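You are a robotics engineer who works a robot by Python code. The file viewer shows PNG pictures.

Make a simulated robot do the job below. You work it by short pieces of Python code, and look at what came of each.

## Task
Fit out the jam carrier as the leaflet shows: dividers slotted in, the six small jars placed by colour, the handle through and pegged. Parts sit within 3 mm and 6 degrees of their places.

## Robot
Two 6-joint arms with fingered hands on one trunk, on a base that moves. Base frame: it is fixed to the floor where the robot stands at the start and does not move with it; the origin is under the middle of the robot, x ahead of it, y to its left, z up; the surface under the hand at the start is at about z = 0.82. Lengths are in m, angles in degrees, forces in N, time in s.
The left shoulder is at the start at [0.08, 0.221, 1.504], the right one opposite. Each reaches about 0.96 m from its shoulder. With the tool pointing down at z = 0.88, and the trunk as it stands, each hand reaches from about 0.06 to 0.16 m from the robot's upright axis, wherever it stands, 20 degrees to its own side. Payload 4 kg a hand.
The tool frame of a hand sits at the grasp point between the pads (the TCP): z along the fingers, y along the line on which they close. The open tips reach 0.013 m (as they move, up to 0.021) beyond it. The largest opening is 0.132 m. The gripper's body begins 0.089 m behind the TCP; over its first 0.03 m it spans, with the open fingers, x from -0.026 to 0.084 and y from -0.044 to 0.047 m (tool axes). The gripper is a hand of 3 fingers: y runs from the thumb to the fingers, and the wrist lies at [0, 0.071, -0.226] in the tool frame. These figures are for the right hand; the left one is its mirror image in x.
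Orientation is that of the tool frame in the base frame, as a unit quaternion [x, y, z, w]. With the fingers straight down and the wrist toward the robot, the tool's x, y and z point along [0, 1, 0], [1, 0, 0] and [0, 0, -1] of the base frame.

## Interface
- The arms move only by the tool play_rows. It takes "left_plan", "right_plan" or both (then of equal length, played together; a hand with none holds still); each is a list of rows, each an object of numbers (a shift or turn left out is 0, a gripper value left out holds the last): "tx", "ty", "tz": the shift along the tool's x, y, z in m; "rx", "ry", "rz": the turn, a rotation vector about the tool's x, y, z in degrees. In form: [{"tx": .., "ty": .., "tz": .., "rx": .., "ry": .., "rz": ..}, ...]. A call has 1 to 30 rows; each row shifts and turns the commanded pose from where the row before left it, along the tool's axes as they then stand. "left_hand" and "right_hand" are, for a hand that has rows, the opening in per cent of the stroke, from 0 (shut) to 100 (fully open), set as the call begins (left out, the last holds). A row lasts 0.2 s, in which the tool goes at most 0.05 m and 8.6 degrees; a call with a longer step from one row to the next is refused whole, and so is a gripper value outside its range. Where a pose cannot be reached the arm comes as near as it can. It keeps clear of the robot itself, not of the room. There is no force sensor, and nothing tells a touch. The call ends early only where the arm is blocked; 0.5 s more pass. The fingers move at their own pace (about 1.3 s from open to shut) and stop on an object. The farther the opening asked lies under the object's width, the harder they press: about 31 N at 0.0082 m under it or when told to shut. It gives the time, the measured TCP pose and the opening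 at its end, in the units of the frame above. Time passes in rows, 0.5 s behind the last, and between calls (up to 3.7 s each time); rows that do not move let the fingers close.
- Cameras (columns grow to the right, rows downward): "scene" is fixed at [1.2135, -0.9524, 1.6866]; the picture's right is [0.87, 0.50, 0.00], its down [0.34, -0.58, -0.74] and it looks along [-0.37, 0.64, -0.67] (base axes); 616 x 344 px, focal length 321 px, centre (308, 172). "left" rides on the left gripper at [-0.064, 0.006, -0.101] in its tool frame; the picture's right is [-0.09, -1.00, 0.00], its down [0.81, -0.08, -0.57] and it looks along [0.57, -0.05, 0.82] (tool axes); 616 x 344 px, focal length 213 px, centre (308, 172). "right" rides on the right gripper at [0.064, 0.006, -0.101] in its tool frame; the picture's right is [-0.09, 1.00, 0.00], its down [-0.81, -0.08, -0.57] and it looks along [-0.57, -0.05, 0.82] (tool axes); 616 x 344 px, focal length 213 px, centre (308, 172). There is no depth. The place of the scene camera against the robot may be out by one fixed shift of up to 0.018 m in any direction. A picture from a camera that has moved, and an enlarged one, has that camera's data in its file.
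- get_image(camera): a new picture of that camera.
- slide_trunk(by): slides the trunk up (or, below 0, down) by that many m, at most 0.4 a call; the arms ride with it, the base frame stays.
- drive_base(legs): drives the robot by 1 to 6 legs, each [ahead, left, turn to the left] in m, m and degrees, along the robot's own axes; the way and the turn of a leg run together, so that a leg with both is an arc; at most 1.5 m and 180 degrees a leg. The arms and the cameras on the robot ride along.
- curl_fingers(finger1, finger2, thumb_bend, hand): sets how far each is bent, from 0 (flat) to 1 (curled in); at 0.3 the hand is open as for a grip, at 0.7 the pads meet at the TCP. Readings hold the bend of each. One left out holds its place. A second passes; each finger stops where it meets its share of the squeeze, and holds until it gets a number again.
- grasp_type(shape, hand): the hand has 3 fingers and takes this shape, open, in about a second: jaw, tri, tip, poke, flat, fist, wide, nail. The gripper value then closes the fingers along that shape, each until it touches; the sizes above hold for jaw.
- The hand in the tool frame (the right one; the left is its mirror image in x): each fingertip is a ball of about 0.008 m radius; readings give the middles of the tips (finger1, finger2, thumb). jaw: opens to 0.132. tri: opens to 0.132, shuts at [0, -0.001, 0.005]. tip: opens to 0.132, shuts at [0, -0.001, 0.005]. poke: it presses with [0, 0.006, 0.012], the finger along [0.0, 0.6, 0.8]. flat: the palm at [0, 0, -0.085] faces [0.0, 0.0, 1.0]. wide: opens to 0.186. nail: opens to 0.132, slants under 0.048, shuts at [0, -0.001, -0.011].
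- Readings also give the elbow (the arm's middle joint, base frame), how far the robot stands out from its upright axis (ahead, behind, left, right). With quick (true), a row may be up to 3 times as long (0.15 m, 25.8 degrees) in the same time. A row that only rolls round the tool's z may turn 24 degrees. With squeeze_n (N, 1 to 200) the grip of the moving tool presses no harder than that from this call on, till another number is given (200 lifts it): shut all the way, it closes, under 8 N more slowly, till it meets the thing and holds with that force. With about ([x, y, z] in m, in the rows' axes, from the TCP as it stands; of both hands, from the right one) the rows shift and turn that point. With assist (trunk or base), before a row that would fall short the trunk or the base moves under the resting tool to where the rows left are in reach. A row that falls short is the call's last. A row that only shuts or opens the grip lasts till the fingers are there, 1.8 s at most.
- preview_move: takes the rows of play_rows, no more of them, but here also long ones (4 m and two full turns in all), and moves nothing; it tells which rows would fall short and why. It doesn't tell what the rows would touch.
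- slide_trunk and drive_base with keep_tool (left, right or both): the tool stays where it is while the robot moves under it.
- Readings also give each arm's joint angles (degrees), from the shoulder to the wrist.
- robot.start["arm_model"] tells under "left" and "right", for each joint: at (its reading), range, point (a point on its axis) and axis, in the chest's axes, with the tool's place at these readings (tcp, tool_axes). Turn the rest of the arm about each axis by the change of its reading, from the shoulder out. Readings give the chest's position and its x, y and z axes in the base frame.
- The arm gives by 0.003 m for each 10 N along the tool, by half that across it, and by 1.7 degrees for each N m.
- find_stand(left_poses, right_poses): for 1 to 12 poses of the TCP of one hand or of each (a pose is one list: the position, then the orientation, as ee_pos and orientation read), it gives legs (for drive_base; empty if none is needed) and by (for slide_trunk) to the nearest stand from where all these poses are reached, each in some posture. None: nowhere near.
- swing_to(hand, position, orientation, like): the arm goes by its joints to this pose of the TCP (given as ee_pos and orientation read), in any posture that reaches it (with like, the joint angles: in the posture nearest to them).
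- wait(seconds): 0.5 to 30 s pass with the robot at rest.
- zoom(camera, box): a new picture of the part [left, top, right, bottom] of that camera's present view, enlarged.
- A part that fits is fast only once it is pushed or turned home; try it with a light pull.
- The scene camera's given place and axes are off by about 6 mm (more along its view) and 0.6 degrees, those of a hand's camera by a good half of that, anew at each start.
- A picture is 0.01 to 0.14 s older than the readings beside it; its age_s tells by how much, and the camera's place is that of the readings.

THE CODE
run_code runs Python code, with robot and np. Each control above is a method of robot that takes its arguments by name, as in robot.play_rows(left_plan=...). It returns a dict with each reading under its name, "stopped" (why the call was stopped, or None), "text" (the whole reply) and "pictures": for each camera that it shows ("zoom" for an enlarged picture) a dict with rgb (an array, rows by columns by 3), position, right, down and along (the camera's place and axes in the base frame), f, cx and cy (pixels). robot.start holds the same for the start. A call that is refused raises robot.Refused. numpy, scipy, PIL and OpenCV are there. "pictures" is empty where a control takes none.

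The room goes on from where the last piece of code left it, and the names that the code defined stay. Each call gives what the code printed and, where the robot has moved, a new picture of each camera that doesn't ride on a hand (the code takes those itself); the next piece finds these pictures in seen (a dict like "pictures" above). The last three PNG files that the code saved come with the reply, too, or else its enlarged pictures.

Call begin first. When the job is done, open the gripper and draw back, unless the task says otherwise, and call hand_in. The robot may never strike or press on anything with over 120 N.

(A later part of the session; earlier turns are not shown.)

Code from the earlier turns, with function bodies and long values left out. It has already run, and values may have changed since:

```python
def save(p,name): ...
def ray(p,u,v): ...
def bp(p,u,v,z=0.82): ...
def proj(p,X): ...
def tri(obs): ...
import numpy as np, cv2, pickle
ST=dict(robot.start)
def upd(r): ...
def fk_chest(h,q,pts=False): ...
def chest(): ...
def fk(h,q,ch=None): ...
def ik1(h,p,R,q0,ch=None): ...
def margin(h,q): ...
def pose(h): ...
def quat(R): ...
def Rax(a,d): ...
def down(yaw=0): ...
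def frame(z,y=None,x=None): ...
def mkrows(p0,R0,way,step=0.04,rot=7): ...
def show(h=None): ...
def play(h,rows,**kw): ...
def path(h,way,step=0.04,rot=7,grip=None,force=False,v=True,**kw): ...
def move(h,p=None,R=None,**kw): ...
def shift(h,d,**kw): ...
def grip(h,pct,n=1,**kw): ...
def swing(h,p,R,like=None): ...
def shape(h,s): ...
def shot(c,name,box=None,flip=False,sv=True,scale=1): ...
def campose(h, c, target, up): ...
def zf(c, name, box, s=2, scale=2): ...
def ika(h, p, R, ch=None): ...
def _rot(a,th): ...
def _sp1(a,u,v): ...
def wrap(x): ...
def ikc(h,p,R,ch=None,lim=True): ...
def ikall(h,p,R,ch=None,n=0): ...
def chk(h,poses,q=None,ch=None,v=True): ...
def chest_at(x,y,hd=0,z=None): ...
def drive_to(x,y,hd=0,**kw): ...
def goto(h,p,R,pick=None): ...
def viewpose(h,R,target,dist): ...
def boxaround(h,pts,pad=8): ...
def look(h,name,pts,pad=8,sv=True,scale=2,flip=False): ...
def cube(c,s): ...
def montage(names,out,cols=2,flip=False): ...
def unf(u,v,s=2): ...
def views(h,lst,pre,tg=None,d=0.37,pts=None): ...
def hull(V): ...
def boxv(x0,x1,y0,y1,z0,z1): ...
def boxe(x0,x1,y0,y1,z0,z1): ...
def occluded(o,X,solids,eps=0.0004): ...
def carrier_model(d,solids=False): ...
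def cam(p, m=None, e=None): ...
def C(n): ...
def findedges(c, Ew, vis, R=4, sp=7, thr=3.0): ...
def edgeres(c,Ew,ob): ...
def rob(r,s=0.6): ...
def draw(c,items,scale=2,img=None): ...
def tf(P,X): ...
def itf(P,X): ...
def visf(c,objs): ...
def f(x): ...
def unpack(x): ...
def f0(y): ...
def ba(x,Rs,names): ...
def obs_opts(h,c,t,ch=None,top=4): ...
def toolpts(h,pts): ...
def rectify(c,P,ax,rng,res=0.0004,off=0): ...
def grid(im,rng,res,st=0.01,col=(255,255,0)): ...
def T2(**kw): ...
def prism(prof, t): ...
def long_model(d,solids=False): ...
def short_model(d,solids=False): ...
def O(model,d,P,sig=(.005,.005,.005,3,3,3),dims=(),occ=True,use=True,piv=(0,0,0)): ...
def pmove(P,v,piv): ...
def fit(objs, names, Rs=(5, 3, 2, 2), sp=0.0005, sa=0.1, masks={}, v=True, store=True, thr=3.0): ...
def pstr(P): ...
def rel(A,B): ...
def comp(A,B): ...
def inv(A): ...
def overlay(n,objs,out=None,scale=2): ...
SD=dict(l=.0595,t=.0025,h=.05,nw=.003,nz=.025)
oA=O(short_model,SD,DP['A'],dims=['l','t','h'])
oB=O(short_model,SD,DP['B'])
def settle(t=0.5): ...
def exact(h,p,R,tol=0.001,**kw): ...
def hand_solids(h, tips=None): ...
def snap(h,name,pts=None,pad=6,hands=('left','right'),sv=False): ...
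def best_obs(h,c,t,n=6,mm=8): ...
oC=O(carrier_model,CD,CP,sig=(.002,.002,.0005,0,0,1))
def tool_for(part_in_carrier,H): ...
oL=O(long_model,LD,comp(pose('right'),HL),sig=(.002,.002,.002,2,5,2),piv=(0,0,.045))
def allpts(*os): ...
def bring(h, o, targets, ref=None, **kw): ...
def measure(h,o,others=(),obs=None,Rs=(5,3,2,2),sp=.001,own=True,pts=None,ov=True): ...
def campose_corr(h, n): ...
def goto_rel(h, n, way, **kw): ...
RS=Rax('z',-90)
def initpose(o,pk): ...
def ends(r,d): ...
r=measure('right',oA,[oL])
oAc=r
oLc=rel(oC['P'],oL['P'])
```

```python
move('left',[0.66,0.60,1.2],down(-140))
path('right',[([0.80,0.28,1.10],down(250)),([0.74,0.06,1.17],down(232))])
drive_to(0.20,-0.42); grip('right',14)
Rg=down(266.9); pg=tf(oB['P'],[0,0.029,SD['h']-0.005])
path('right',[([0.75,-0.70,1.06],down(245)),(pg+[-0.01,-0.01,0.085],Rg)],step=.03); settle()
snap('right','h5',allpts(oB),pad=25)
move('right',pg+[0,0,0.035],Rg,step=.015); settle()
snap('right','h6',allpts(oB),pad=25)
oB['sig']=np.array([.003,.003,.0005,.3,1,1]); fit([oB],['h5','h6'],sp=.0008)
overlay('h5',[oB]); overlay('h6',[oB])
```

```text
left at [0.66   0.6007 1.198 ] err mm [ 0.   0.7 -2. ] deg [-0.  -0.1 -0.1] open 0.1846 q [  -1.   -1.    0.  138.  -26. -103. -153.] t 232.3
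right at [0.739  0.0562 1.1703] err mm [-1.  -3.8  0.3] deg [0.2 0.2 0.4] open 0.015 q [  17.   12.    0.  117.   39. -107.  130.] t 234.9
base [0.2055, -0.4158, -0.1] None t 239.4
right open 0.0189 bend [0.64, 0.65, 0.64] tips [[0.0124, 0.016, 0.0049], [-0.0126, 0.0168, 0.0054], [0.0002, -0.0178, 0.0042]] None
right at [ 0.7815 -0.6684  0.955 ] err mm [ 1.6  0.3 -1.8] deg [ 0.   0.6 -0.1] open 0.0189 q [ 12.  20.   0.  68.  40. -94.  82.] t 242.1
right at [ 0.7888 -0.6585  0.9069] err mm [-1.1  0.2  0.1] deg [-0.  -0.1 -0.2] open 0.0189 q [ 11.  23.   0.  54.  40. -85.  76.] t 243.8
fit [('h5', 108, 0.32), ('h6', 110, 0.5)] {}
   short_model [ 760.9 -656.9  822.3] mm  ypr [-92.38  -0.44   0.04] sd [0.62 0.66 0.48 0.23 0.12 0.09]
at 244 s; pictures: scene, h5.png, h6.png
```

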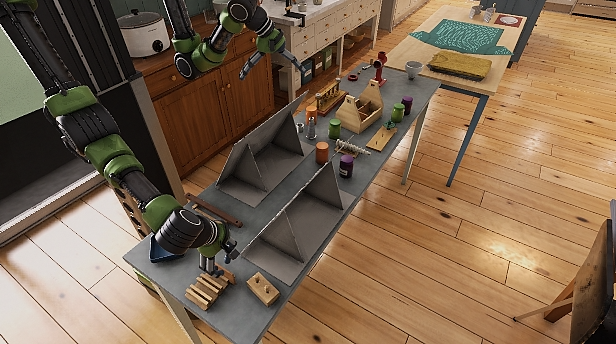

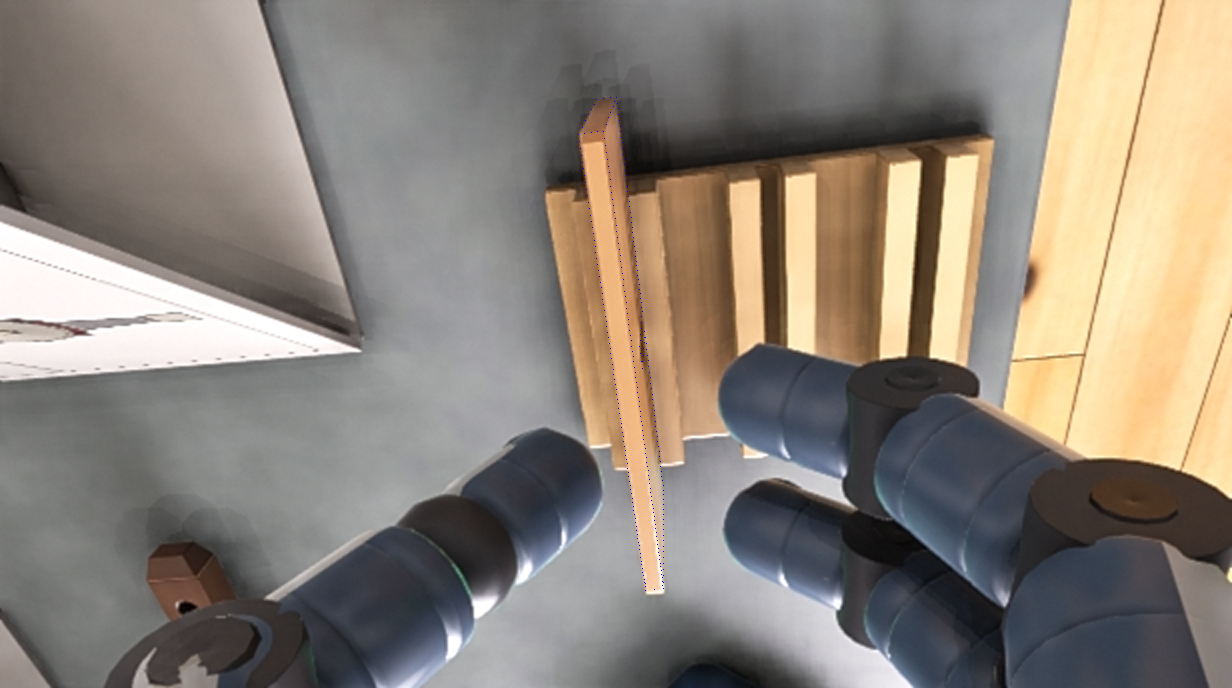

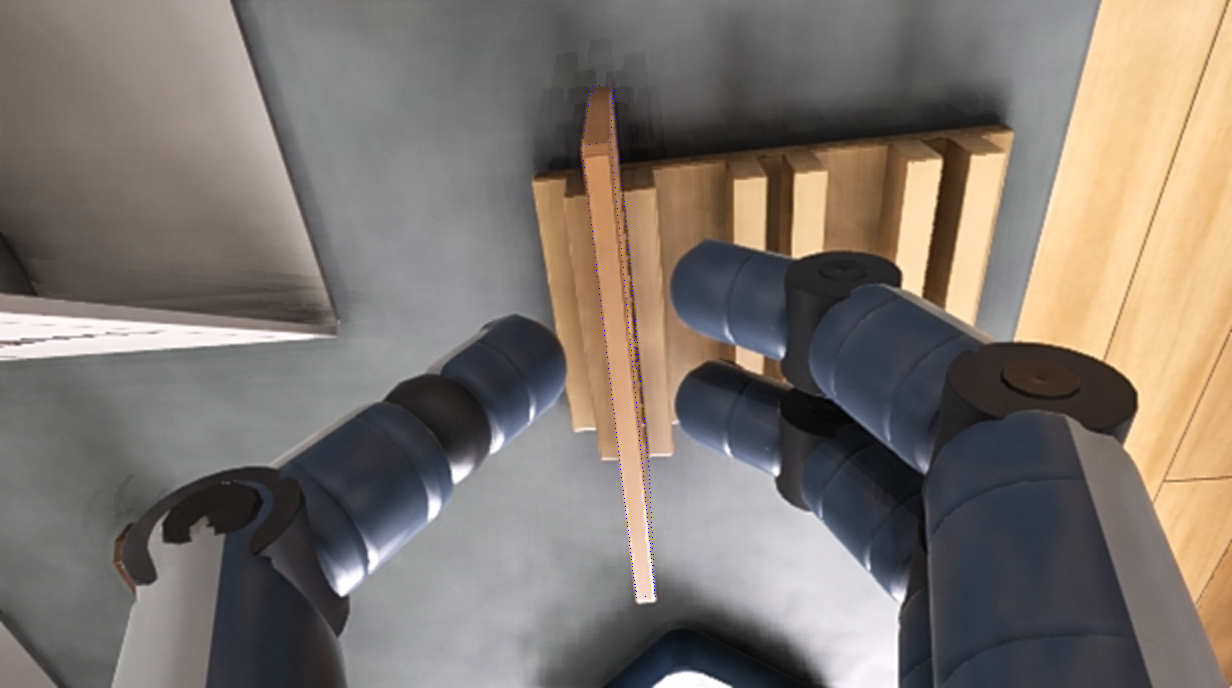

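```python
pg=tf(oB['P'],[0,0.029,SD['h']-0.004]); Rg=down(267.4)
goto_rel('right','h6',[(pg+[0,0,0.02],Rg),(pg,Rg)],step=.008)
snap('right','h7')
grip('right',0,squeeze_n=18); settle(); snap('right','h8')
HS=rel((pg,Rg),oB['P'])
shift('right',[0,0,0.015],step=0.003); shift('right',[0,-0.002,0.055],step=0.008); settle()
oB['P']=comp(pose('right'),HS); snap('right','h9'); print(ST['right_opening'],ST['right_fingertips'])
montage(['h7','h8'],'m'); overlay('h9',[oB])
```

```text
right at [ 0.7882 -0.6592  0.873 ] err mm [-1.1 -1.9  0.5] deg [ 0.  -0.1 -0.1] open 0.0189 q [ 11.  26.   0.  44.  40. -79.  70.] t 245.9
right open 0.0018 bend [0.7, 0.7, 0.71] tips [[0.0117, 0.0079, 0.0044], [-0.0125, 0.0086, 0.0051], [-0.0004, -0.0081, 0.0029]] None
right at [ 0.7897 -0.658   0.8871] err mm [ 1.6  0.2 -0.9] deg [0. 0. 0.] open 0.0021 q [ 11.  25.   0.  48.  40. -82.  73.] t 249.5
right at [ 0.7896 -0.6582  0.9438] err mm [-0.1  1.8  1.7] deg [0. 0. 0.] open 0.0021 q [ 11.  21.   0.  64.  40. -91.  80.] t 251.4
0.0021 [[0.0117, 0.0079, 0.0044], [-0.0125, 0.0086, 0.0051], [-0.0004, -0.0081, 0.0029]]
at 252 s; pictures: scene, m.png, h9.png
```

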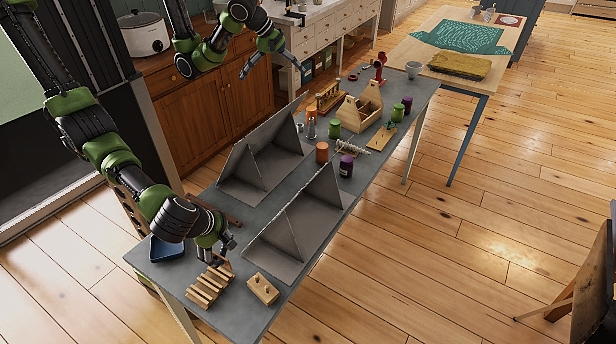

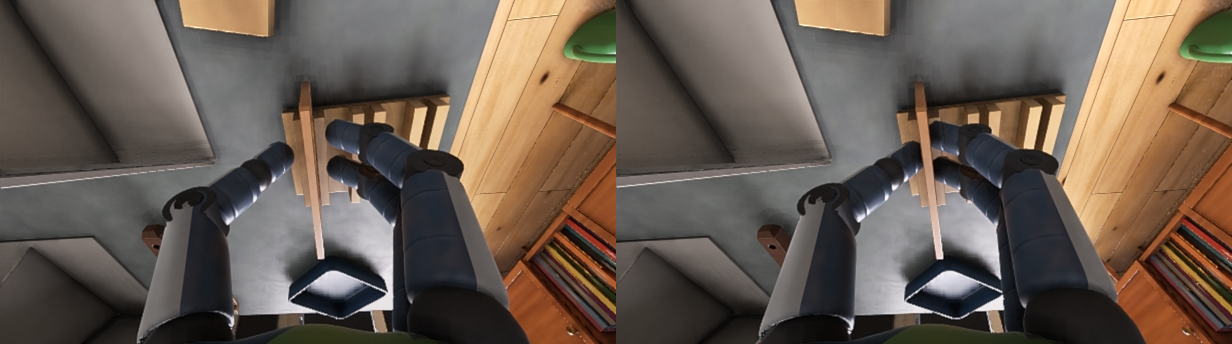

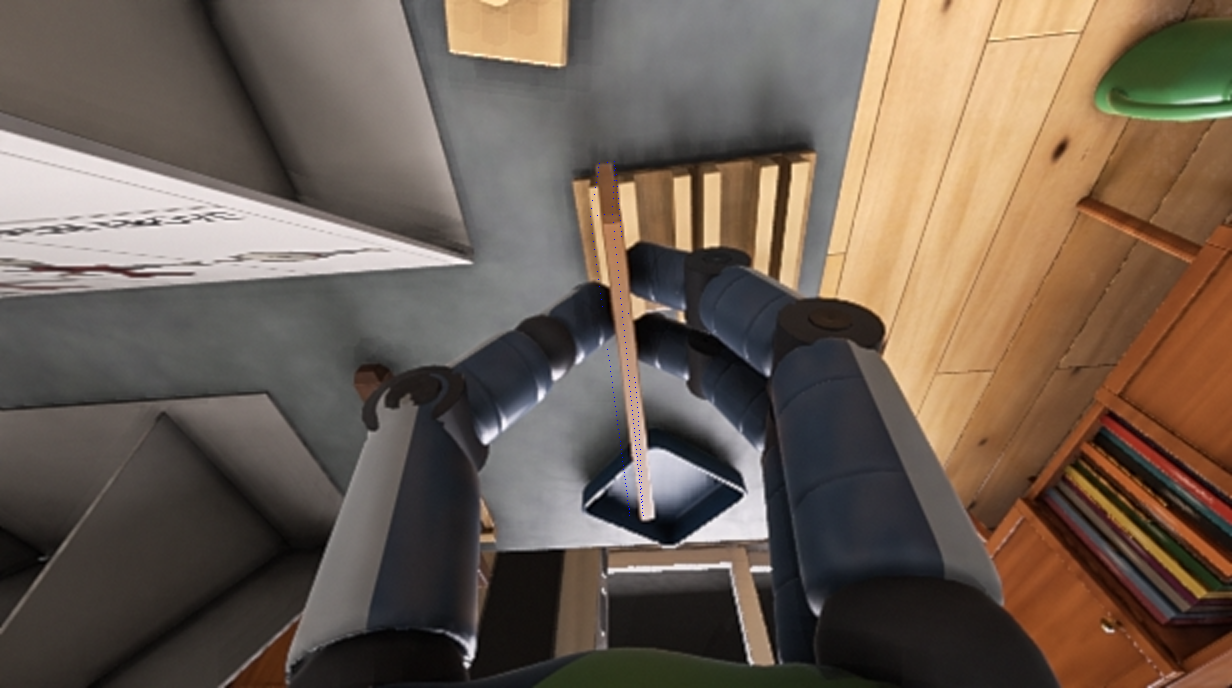

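```python
path('right',[([0.76,-0.70,1.05],down(250)),([0.72,-0.69,1.16],down(232))],step=.025,rot=5)
drive_to(0.23,0.33)
o=best_obs('left',[0.49,0.54,1.10],[0.786,0.33,0.90],1)[0]; move('left',o[2],o[3],step=0.03)
oB['P']=comp(pose('right'),HS); oB['sig']=np.array([.002,.002,.002,2,5,2]); oB['piv']=np.array([0,0.029,.045])
oL['P']=comp(oC['P'],oLc); oA['P']=comp(oC['P'],oAc); oA['sig']=np.array([.0005,.001,.0005,.1,.5,.2]); oA['piv']=np.zeros(3)
bring('right',oB,[([0,-.08,.24],RS),([0,.02,.22],RS),([0,.028,.12],RS)],step=.02,rot=4)
r=measure('right',oB,[oL,oA],Rs=(10,8,5,3,2,2))
```

```text
right at [ 0.7207 -0.6912  1.1611] err mm [ 0.7 -1.2  1.1] deg [-0.1 -0.1 -0.1] open 0.0021 q [  16.   11.    0.  116.   38. -105.  129.] t 254.3
base [0.2211, 0.3266, 0.4] None t 258.6
20 -45 tcp [0.572 0.477 1.039] q [  4. -26.   0. 127.   1. -85. -97.] elbow [0.17 0.54 1.22] wrist [0.51 0.57 1.25]
left at [0.5701 0.4779 1.0385] err mm [-1.6  0.4 -0.3] deg [-0.1  0.1  0.2] open 0.1846 q [  4. -26.   0. 128.   1. -85. -97.] t 260.9
right reading-aim mm [-0.5 -1.4 -0.7] deg [-0.1  0.1  0.1] open 0.002 q [-18.  23.   0.  69.  36. -74. 114.] t 266.6
m15 in carrier [  0.6  29.  122.8] mm  ypr [-88.85   3.2   -0.02] | carrier [786.3 319.3 822.1] mm  ypr [-10.19   0.     0.  ]
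at 267 s; pictures: scene, ob.png, oc.png
```

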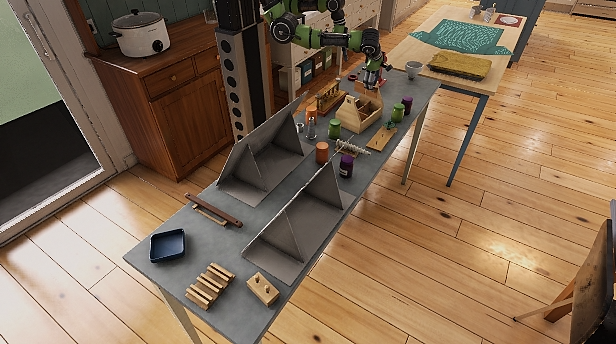

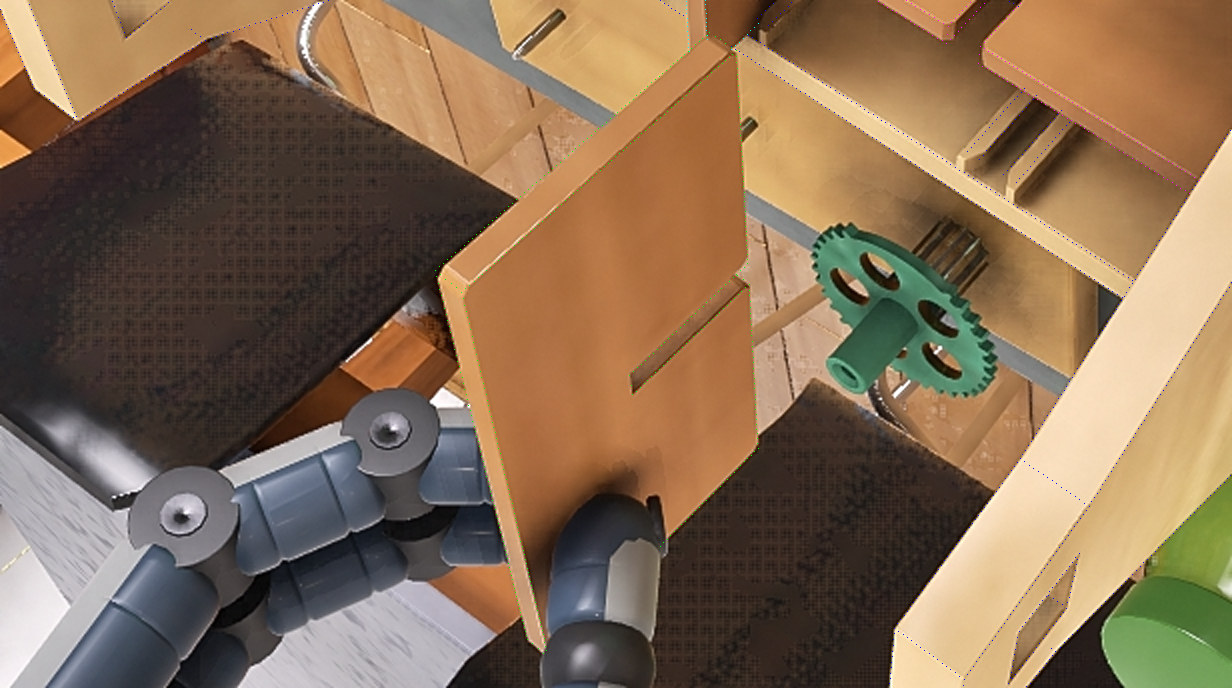

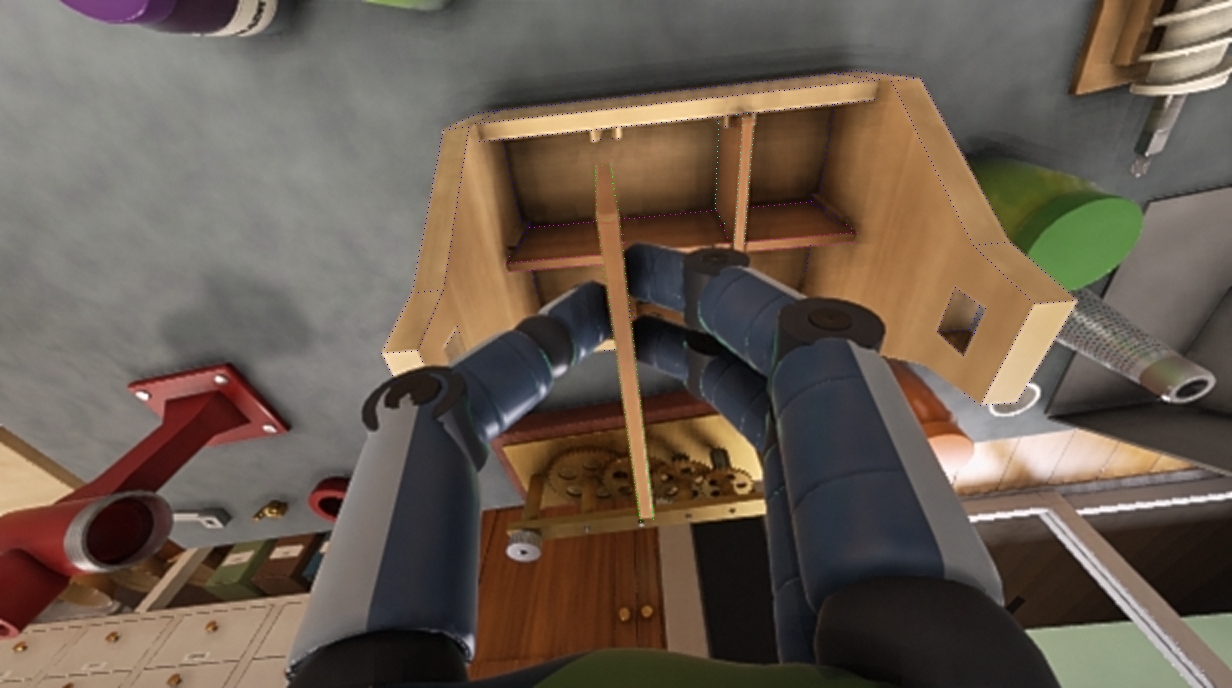

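```python
YS=.0315
bring('right',oB,[([0,YS,.11],RS),([0,YS,.069],RS)],step=.008,rot=2)
r=measure('right',oB,[oL,oA],ov=False); print(ends(r,SD))
assert np.abs(r[0]-[0,YS,.069]).max()<.0025
bring('right',oB,[([0,YS,.066],RS),([0,YS,.054],RS)],step=.002,rot=1)
r=measure('right',oB,[oL,oA]); print(ends(r,SD))
```

```text
right reading-aim mm [1.  0.5 0.9] deg [ 0.2  0.2 -0.1] open 0.0019 q [-19.  26.   0.  56.  35. -65. 111.] t 269.1
m16 in carrier [ 0.6 31.5 69.4] mm  ypr [-90.42   0.16  -0.77] | carrier [786.3 319.3 822.2] mm  ypr [-10.22   0.     0.  ]
[[60.5, 31.1, 68.6], [-59.3, 31.9, 70.2]]
right reading-aim mm [-0.2 -0.1 -1.6] deg [ 0.1 -0.3  0.1] open 0.0019 q [-20.  26.   0.  52.  36. -62. 108.] t 271.8
m17 in carrier [ 1.  31.1 53.7] mm  ypr [-89.89  -0.     0.29] | carrier [786.3 319.6 822.2] mm  ypr [-10.23   0.     0.  ]
[[60.9, 31.2, 54.0], [-58.9, 31.0, 53.4]]
at 272 s; pictures: scene, ob.png, oc.png
```

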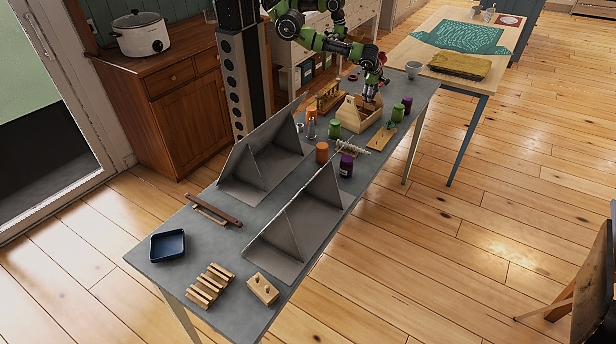

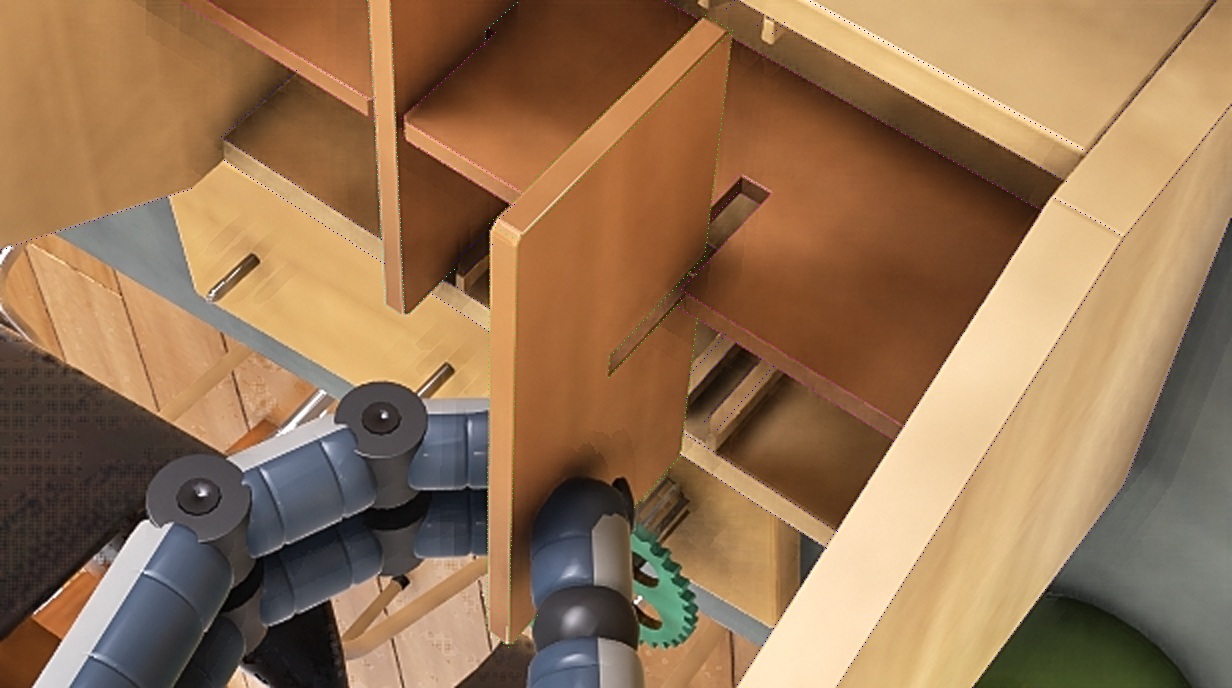

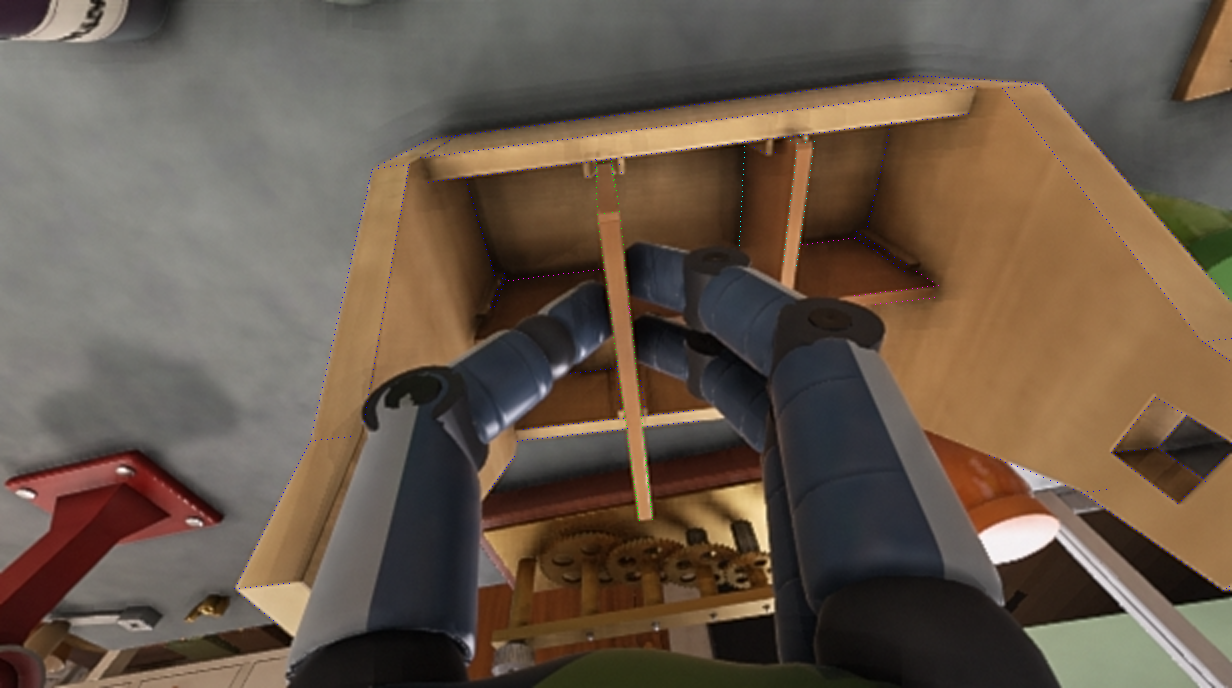

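```python
for way in ([.052,.039],[.024],[.0085]):
    bring('right',oB,[([0,YS,z],RS) for z in way],step=.002,rot=1)
    r=measure('right',oB,[oL,oA]); print(ends(r,SD))
    if np.abs(r[0]-[0,YS,way[-1]]).max()>.0018: print('off'); break
```

```text
right reading-aim mm [-0.   0.6  2.5] deg [-0.  -0.1  0.1] open 0.0023 q [-20.  28.   0.  48.  37. -60. 106.] t 274.4
m18 in carrier [ 2.3 31.7 38.5] mm  ypr [-90.28   1.01   0.1 ] | carrier [785.5 319.6 822.2] mm  ypr [-9.64  0.    0.  ]
[[62.2, 31.4, 38.6], [-57.6, 32.0, 38.4]]
off
at 274 s; pictures: scene, ob.png, oc.png
```

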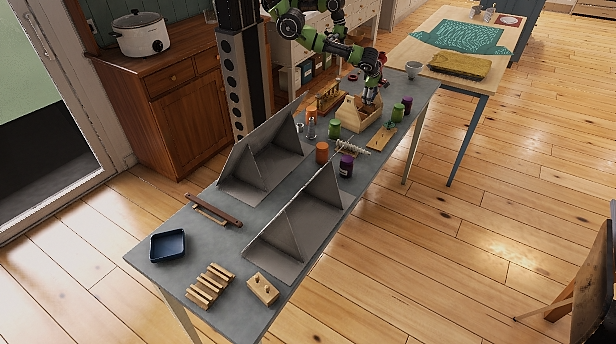

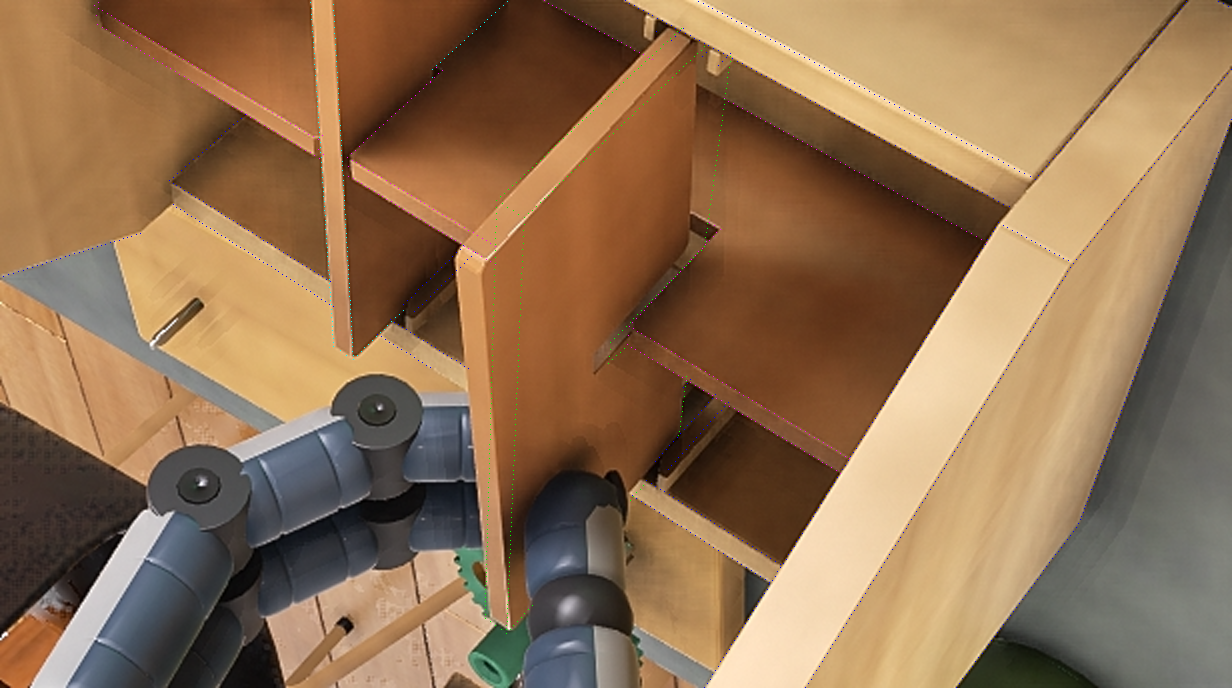

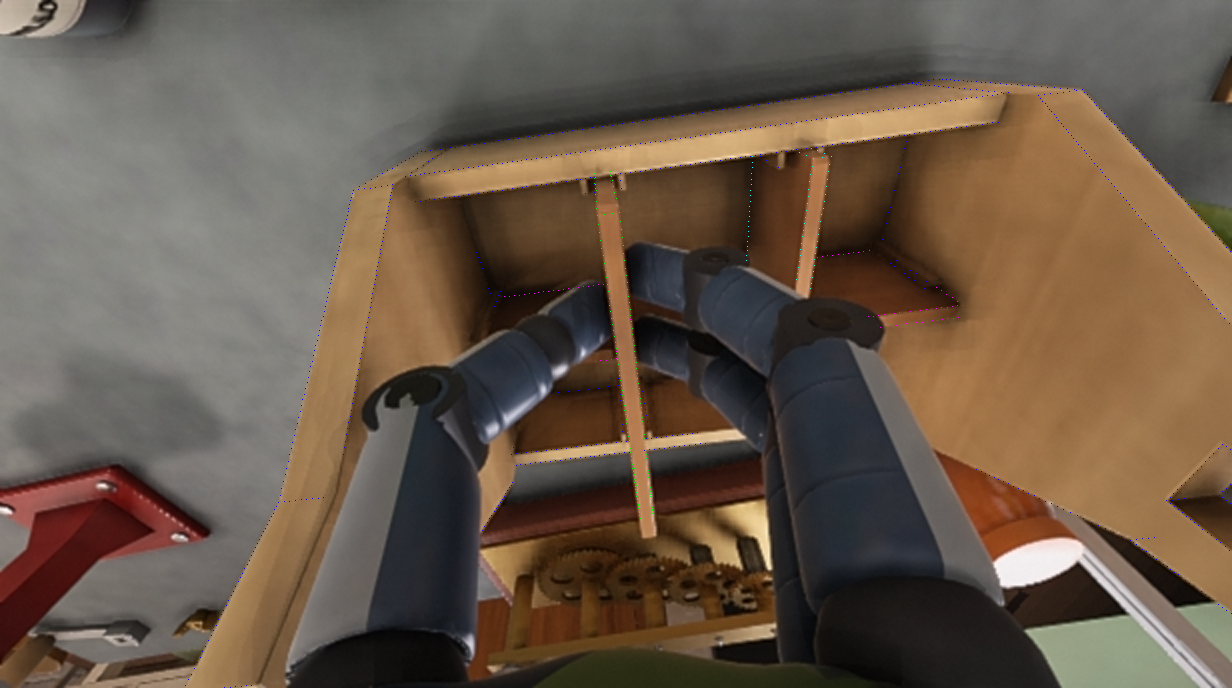

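```python
l,t,h=SD['l'],SD['t'],SD['h']
initpose(oB,[('m18b',(0,-l,h),470,259),('m18b',(0,l,h),502,629),('m18b',(0,-l,0),683,32),('m18c',(0,-l,h),649,537),('m18b',(-t,0.003,SD['nz']),594,373)])
fit([oC,oB,oL,oA],['m18a','m18b','m18c'],sp=.001,sa=.12,Rs=(4,3,2,2))
r=rel(oC['P'],oB['P']); print(pstr(r),ends(r,SD))
overlay('m18b',[oC,oB,oL,oA]); overlay('m18c',[oC,oB,oL,oA])
shot('scene','sc',boxaround_s:=[330,85,390,135],scale=2);
```

```text
init res [-0.   0.1 -0.1 -0.7 -0.  -0.9 -0.  -0.2  0.1  1.6]
fit [('m18a', 508, 0.15), ('m18b', 642, 0.25), ('m18c', 451, 0.17)] {}
   carrier_model [785.2 319.8 822.3] mm  ypr [-9.53  0.    0.  ] sd [0.36 0.36 0.27 0.   0.   0.07]
   short_model [789.4 350.6 865.2] mm  ypr [-99.88   0.59  -5.58] sd [0.37 0.4  0.29 0.1  0.09 0.08]
   long_model [785.2 319.3 830.3] mm  ypr [-9.59  0.49 -0.09] sd [0.36 0.37 0.28 0.06 0.12 0.1 ]
   short_model [780.3 287.8 830.2] mm  ypr [-99.76   0.19  -0.31] sd [0.36 0.42 0.3  0.09 0.22 0.11]
[-1.  31.1 43. ] mm  ypr [-90.35   0.59  -5.58] [[58.6, 30.8, 37.2], [-60.5, 31.4, 48.8]]
at 274 s; pictures: m18b.png, m18c.png, sc.png
```

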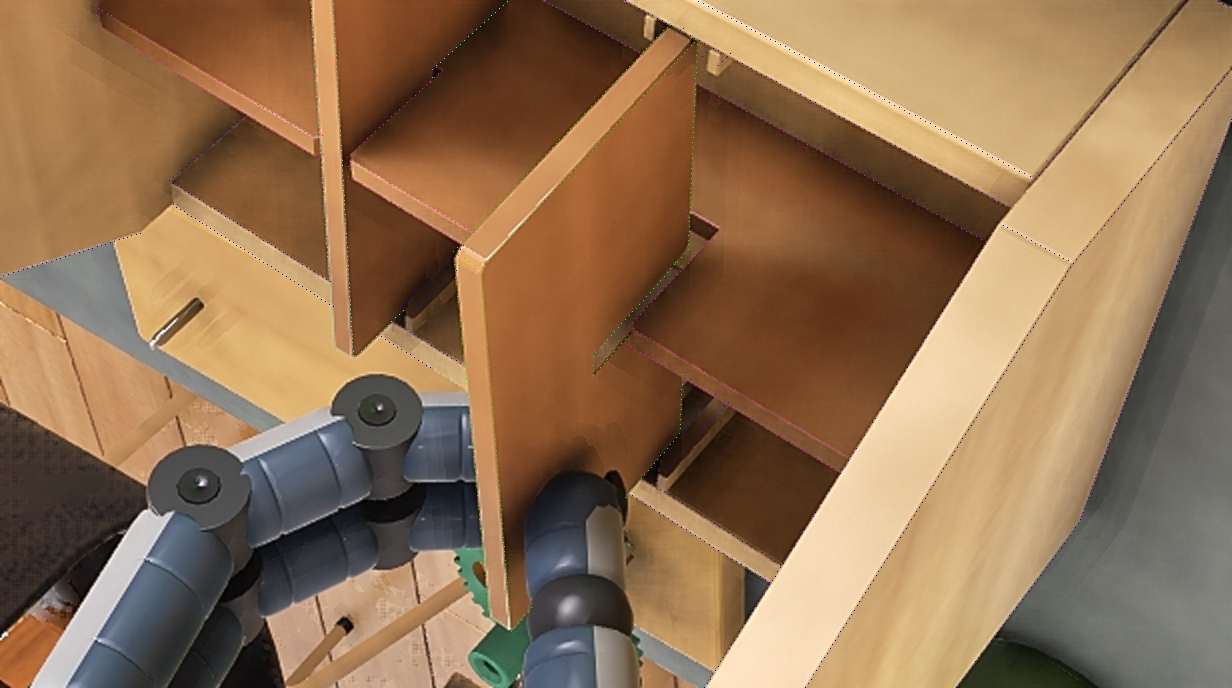

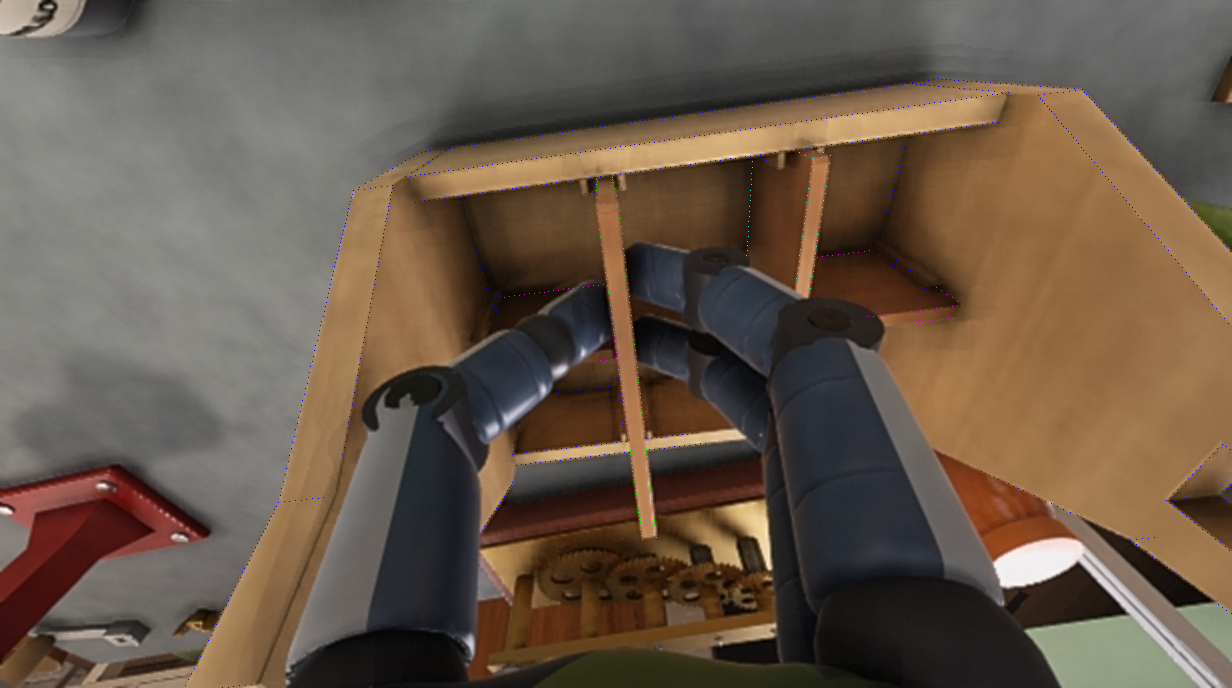

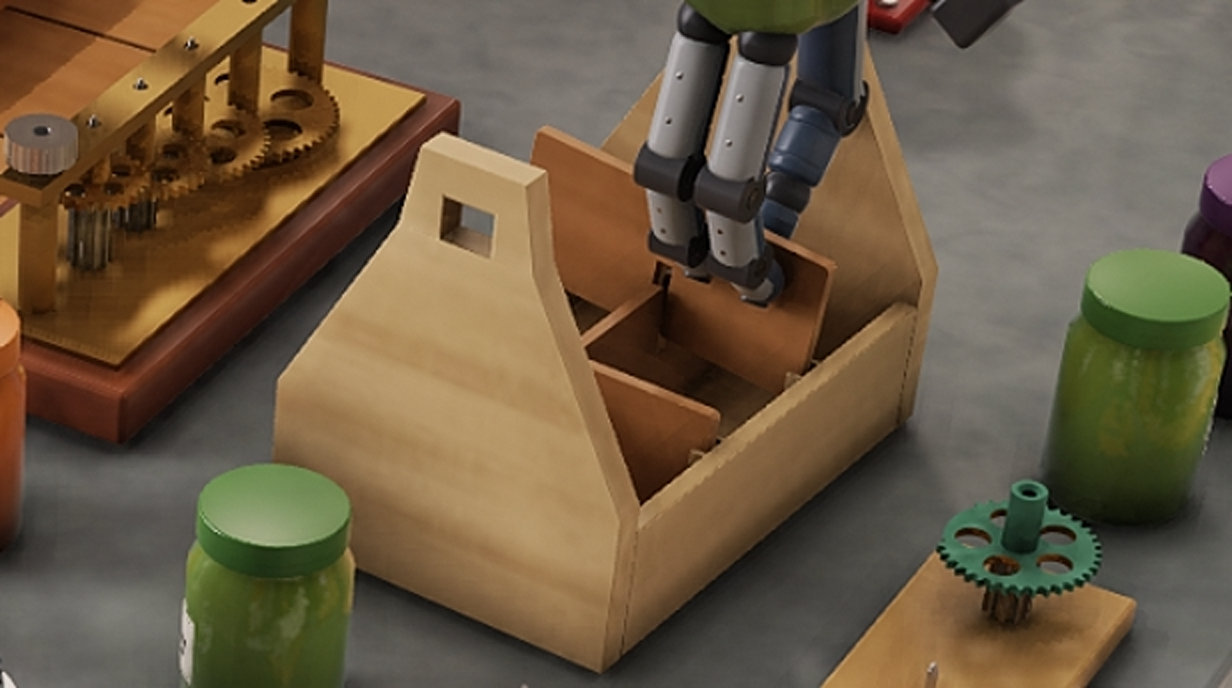

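```python
r0=rel(oC['P'],oB['P'])
bring('right',oB,[(r0[0]+[0.0005,0,.004],r0[1]),([0.0002,YS,.056],RS)],step=.002,rot=.8)
r=measure('right',oB,[oL,oA],Rs=(8,5,3,2,2)); print(ends(r,SD))
```

```text
right reading-aim mm [ 1.6 -0.1 -1.5] deg [-0.1  0.1 -0.3] open 0.002 q [-21.  22.   0.  59.  32. -59. 109.] t 277.4
m19 in carrier [ 0.1 32.1 53.6] mm  ypr [-90.33   1.14   1.05] | carrier [784.9 320.  822.4] mm  ypr [-9.5  0.   0. ]
[[59.9, 31.7, 54.7], [-59.8, 32.5, 52.5]]
at 277 s; pictures: scene, ob.png, oc.png
```

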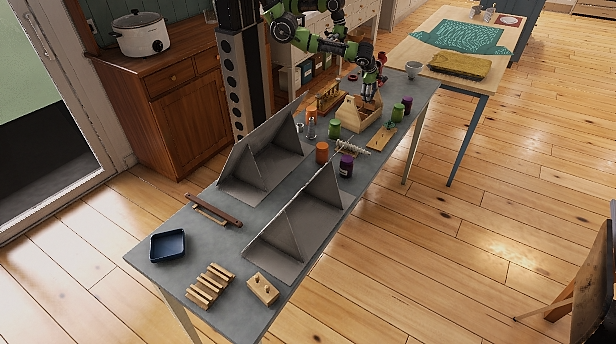

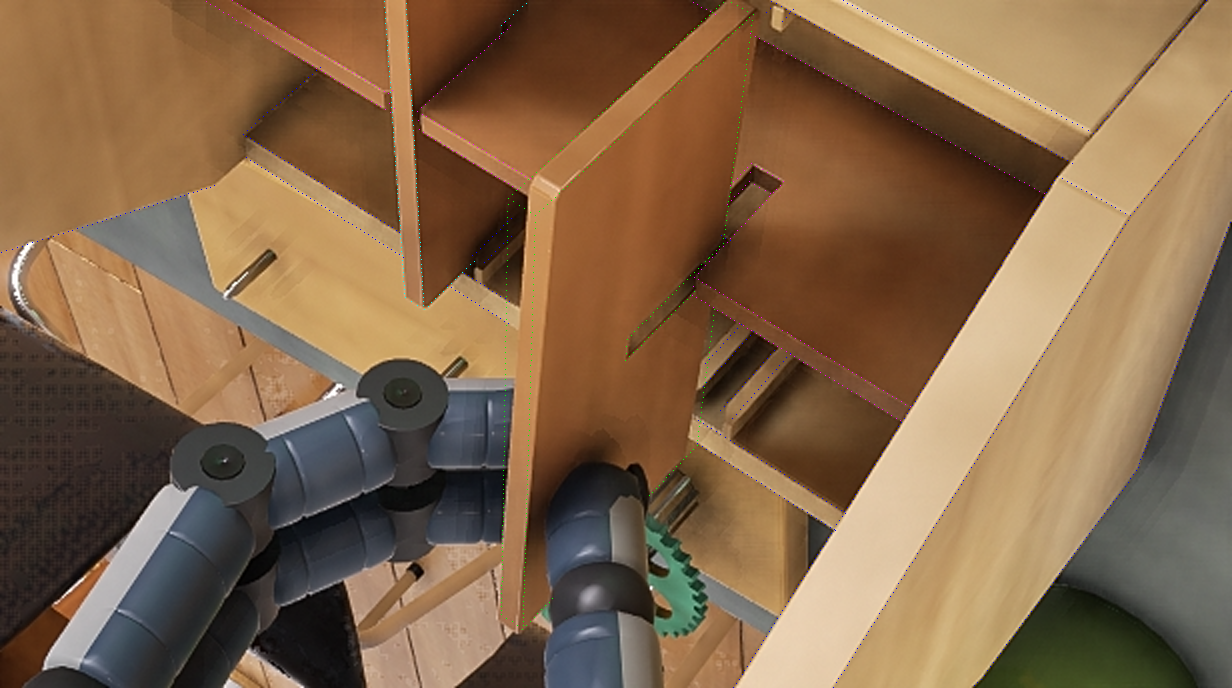

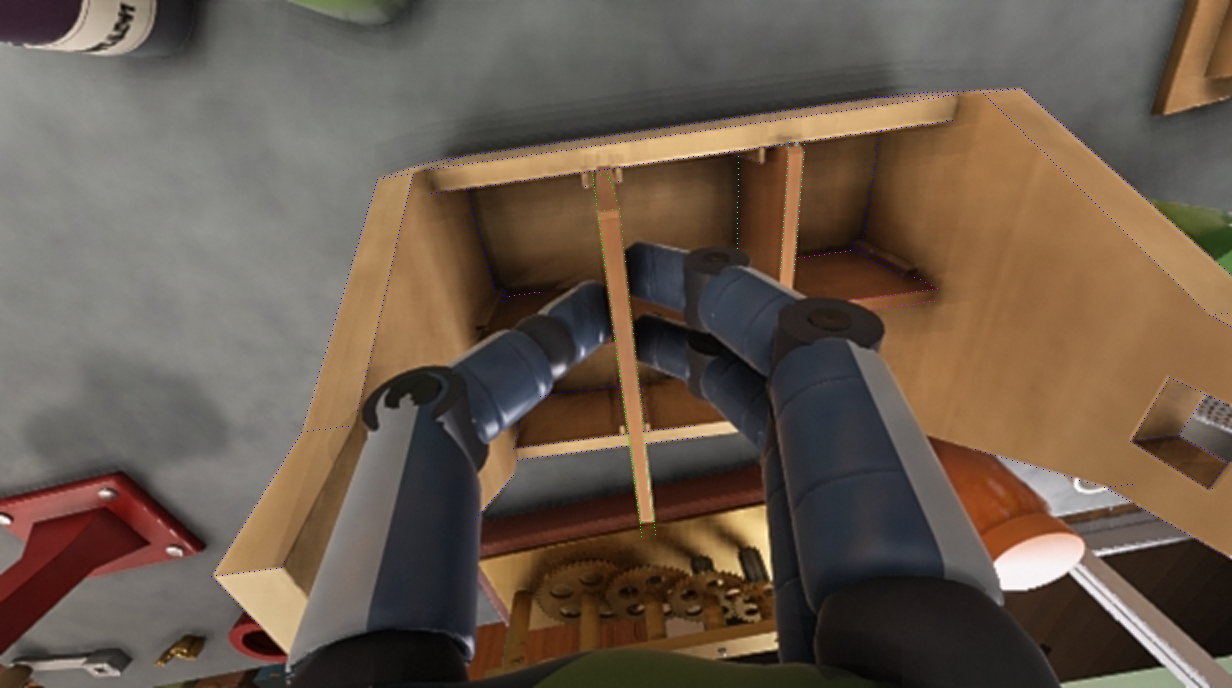

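```python
initpose(oB,[('m19b',(0,-l,h),545,184),('m19b',(0,l,h),508,632),('m19c',(0,-l,h),647,522),('m19c',(0,l,h),609,213),('m19b',(-t,0.003,SD['nz']),627,356),('m19b',(-t,l,0),688,458)])
fit([oC,oB,oL,oA],['m19a','m19b','m19c'],sp=.001,sa=.12,Rs=(4,3,2,2))
r=rel(oC['P'],oB['P']); print(pstr(r),ends(r,SD))
overlay('m19b',[oC,oB,oL,oA])
```

```text
init res [-0.3 -0.2 -0.1 -1.3  0.3  0.1 -1.1 -0.1  0.7  0.9 -0.8  0.1]
fit [('m19a', 526, 0.15), ('m19b', 619, 0.3), ('m19c', 434, 0.21)] {}
   carrier_model [784.8 320.  822.3] mm  ypr [-9.49  0.    0.  ] sd [0.36 0.38 0.27 0.   0.   0.07]
   short_model [793.1 349.6 874.3] mm  ypr [-99.77  -0.35   4.41] sd [0.38 0.4  0.31 0.13 0.08 0.09]
   long_model [784.8 319.6 830.4] mm  ypr [-9.52  0.43 -0.06] sd [0.36 0.38 0.28 0.06 0.13 0.11]
   short_model [780.5 287.8 830. ] mm  ypr [-99.65   0.26  -0.29] sd [0.38 0.43 0.3  0.09 0.29 0.12]
[ 3.3 30.6 52. ] mm  ypr [-90.28  -0.35   4.41] [[63.0, 30.3, 56.6], [-56.4, 30.9, 47.4]]
at 277 s; pictures: m19b.png
```

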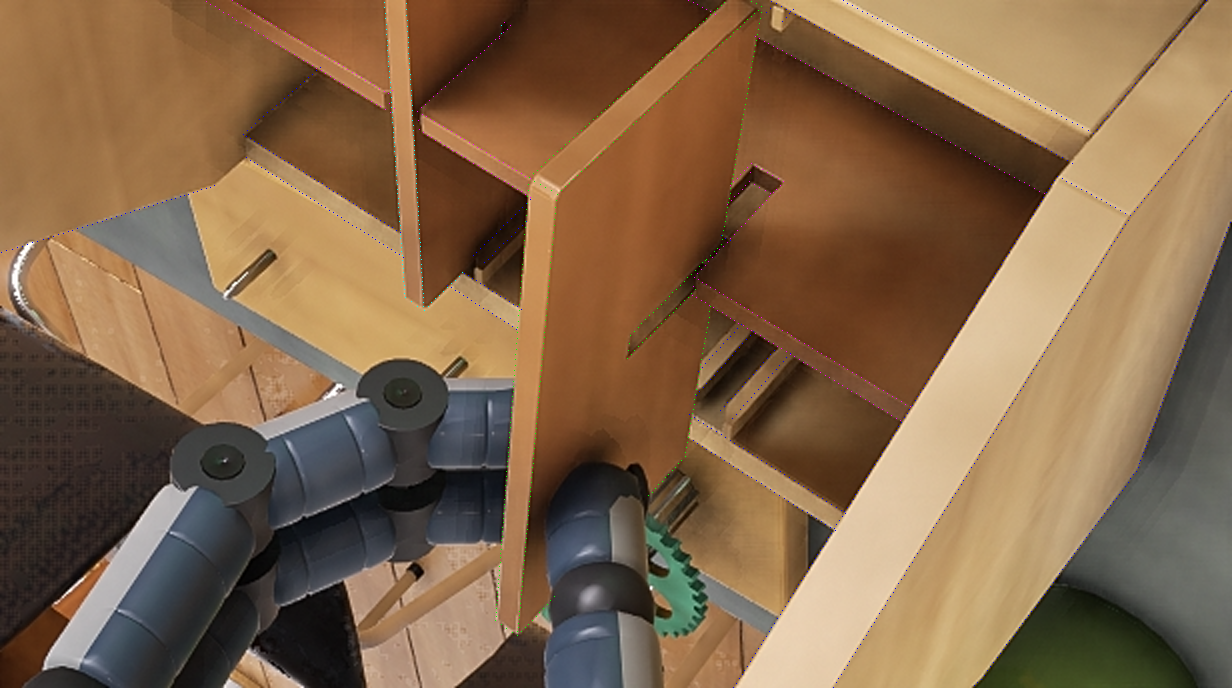

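```python
bring('right',oB,[([0.0003,YS,.0495],RS@Rax('x',1.5))],step=.001,rot=.7)
r=measure('right',oB,[oL,oA],Rs=(8,5,3,2,2)); print(ends(r,SD))
```

```text
right reading-aim mm [-0.8  0.4 -0.3] deg [-0.1  0.   0.1] open 0.002 q [-20.  24.   0.  55.  34. -61. 108.] t 279.3
m20 in carrier [-0.2 31.7 50.4] mm  ypr [-89.9   -0.12   1.43] | carrier [784.6 319.9 822.3] mm  ypr [-9.5  0.   0. ]
[[59.7, 31.8, 51.9], [-60.0, 31.6, 48.9]]
at 279 s; pictures: scene, ob.png, oc.png
```

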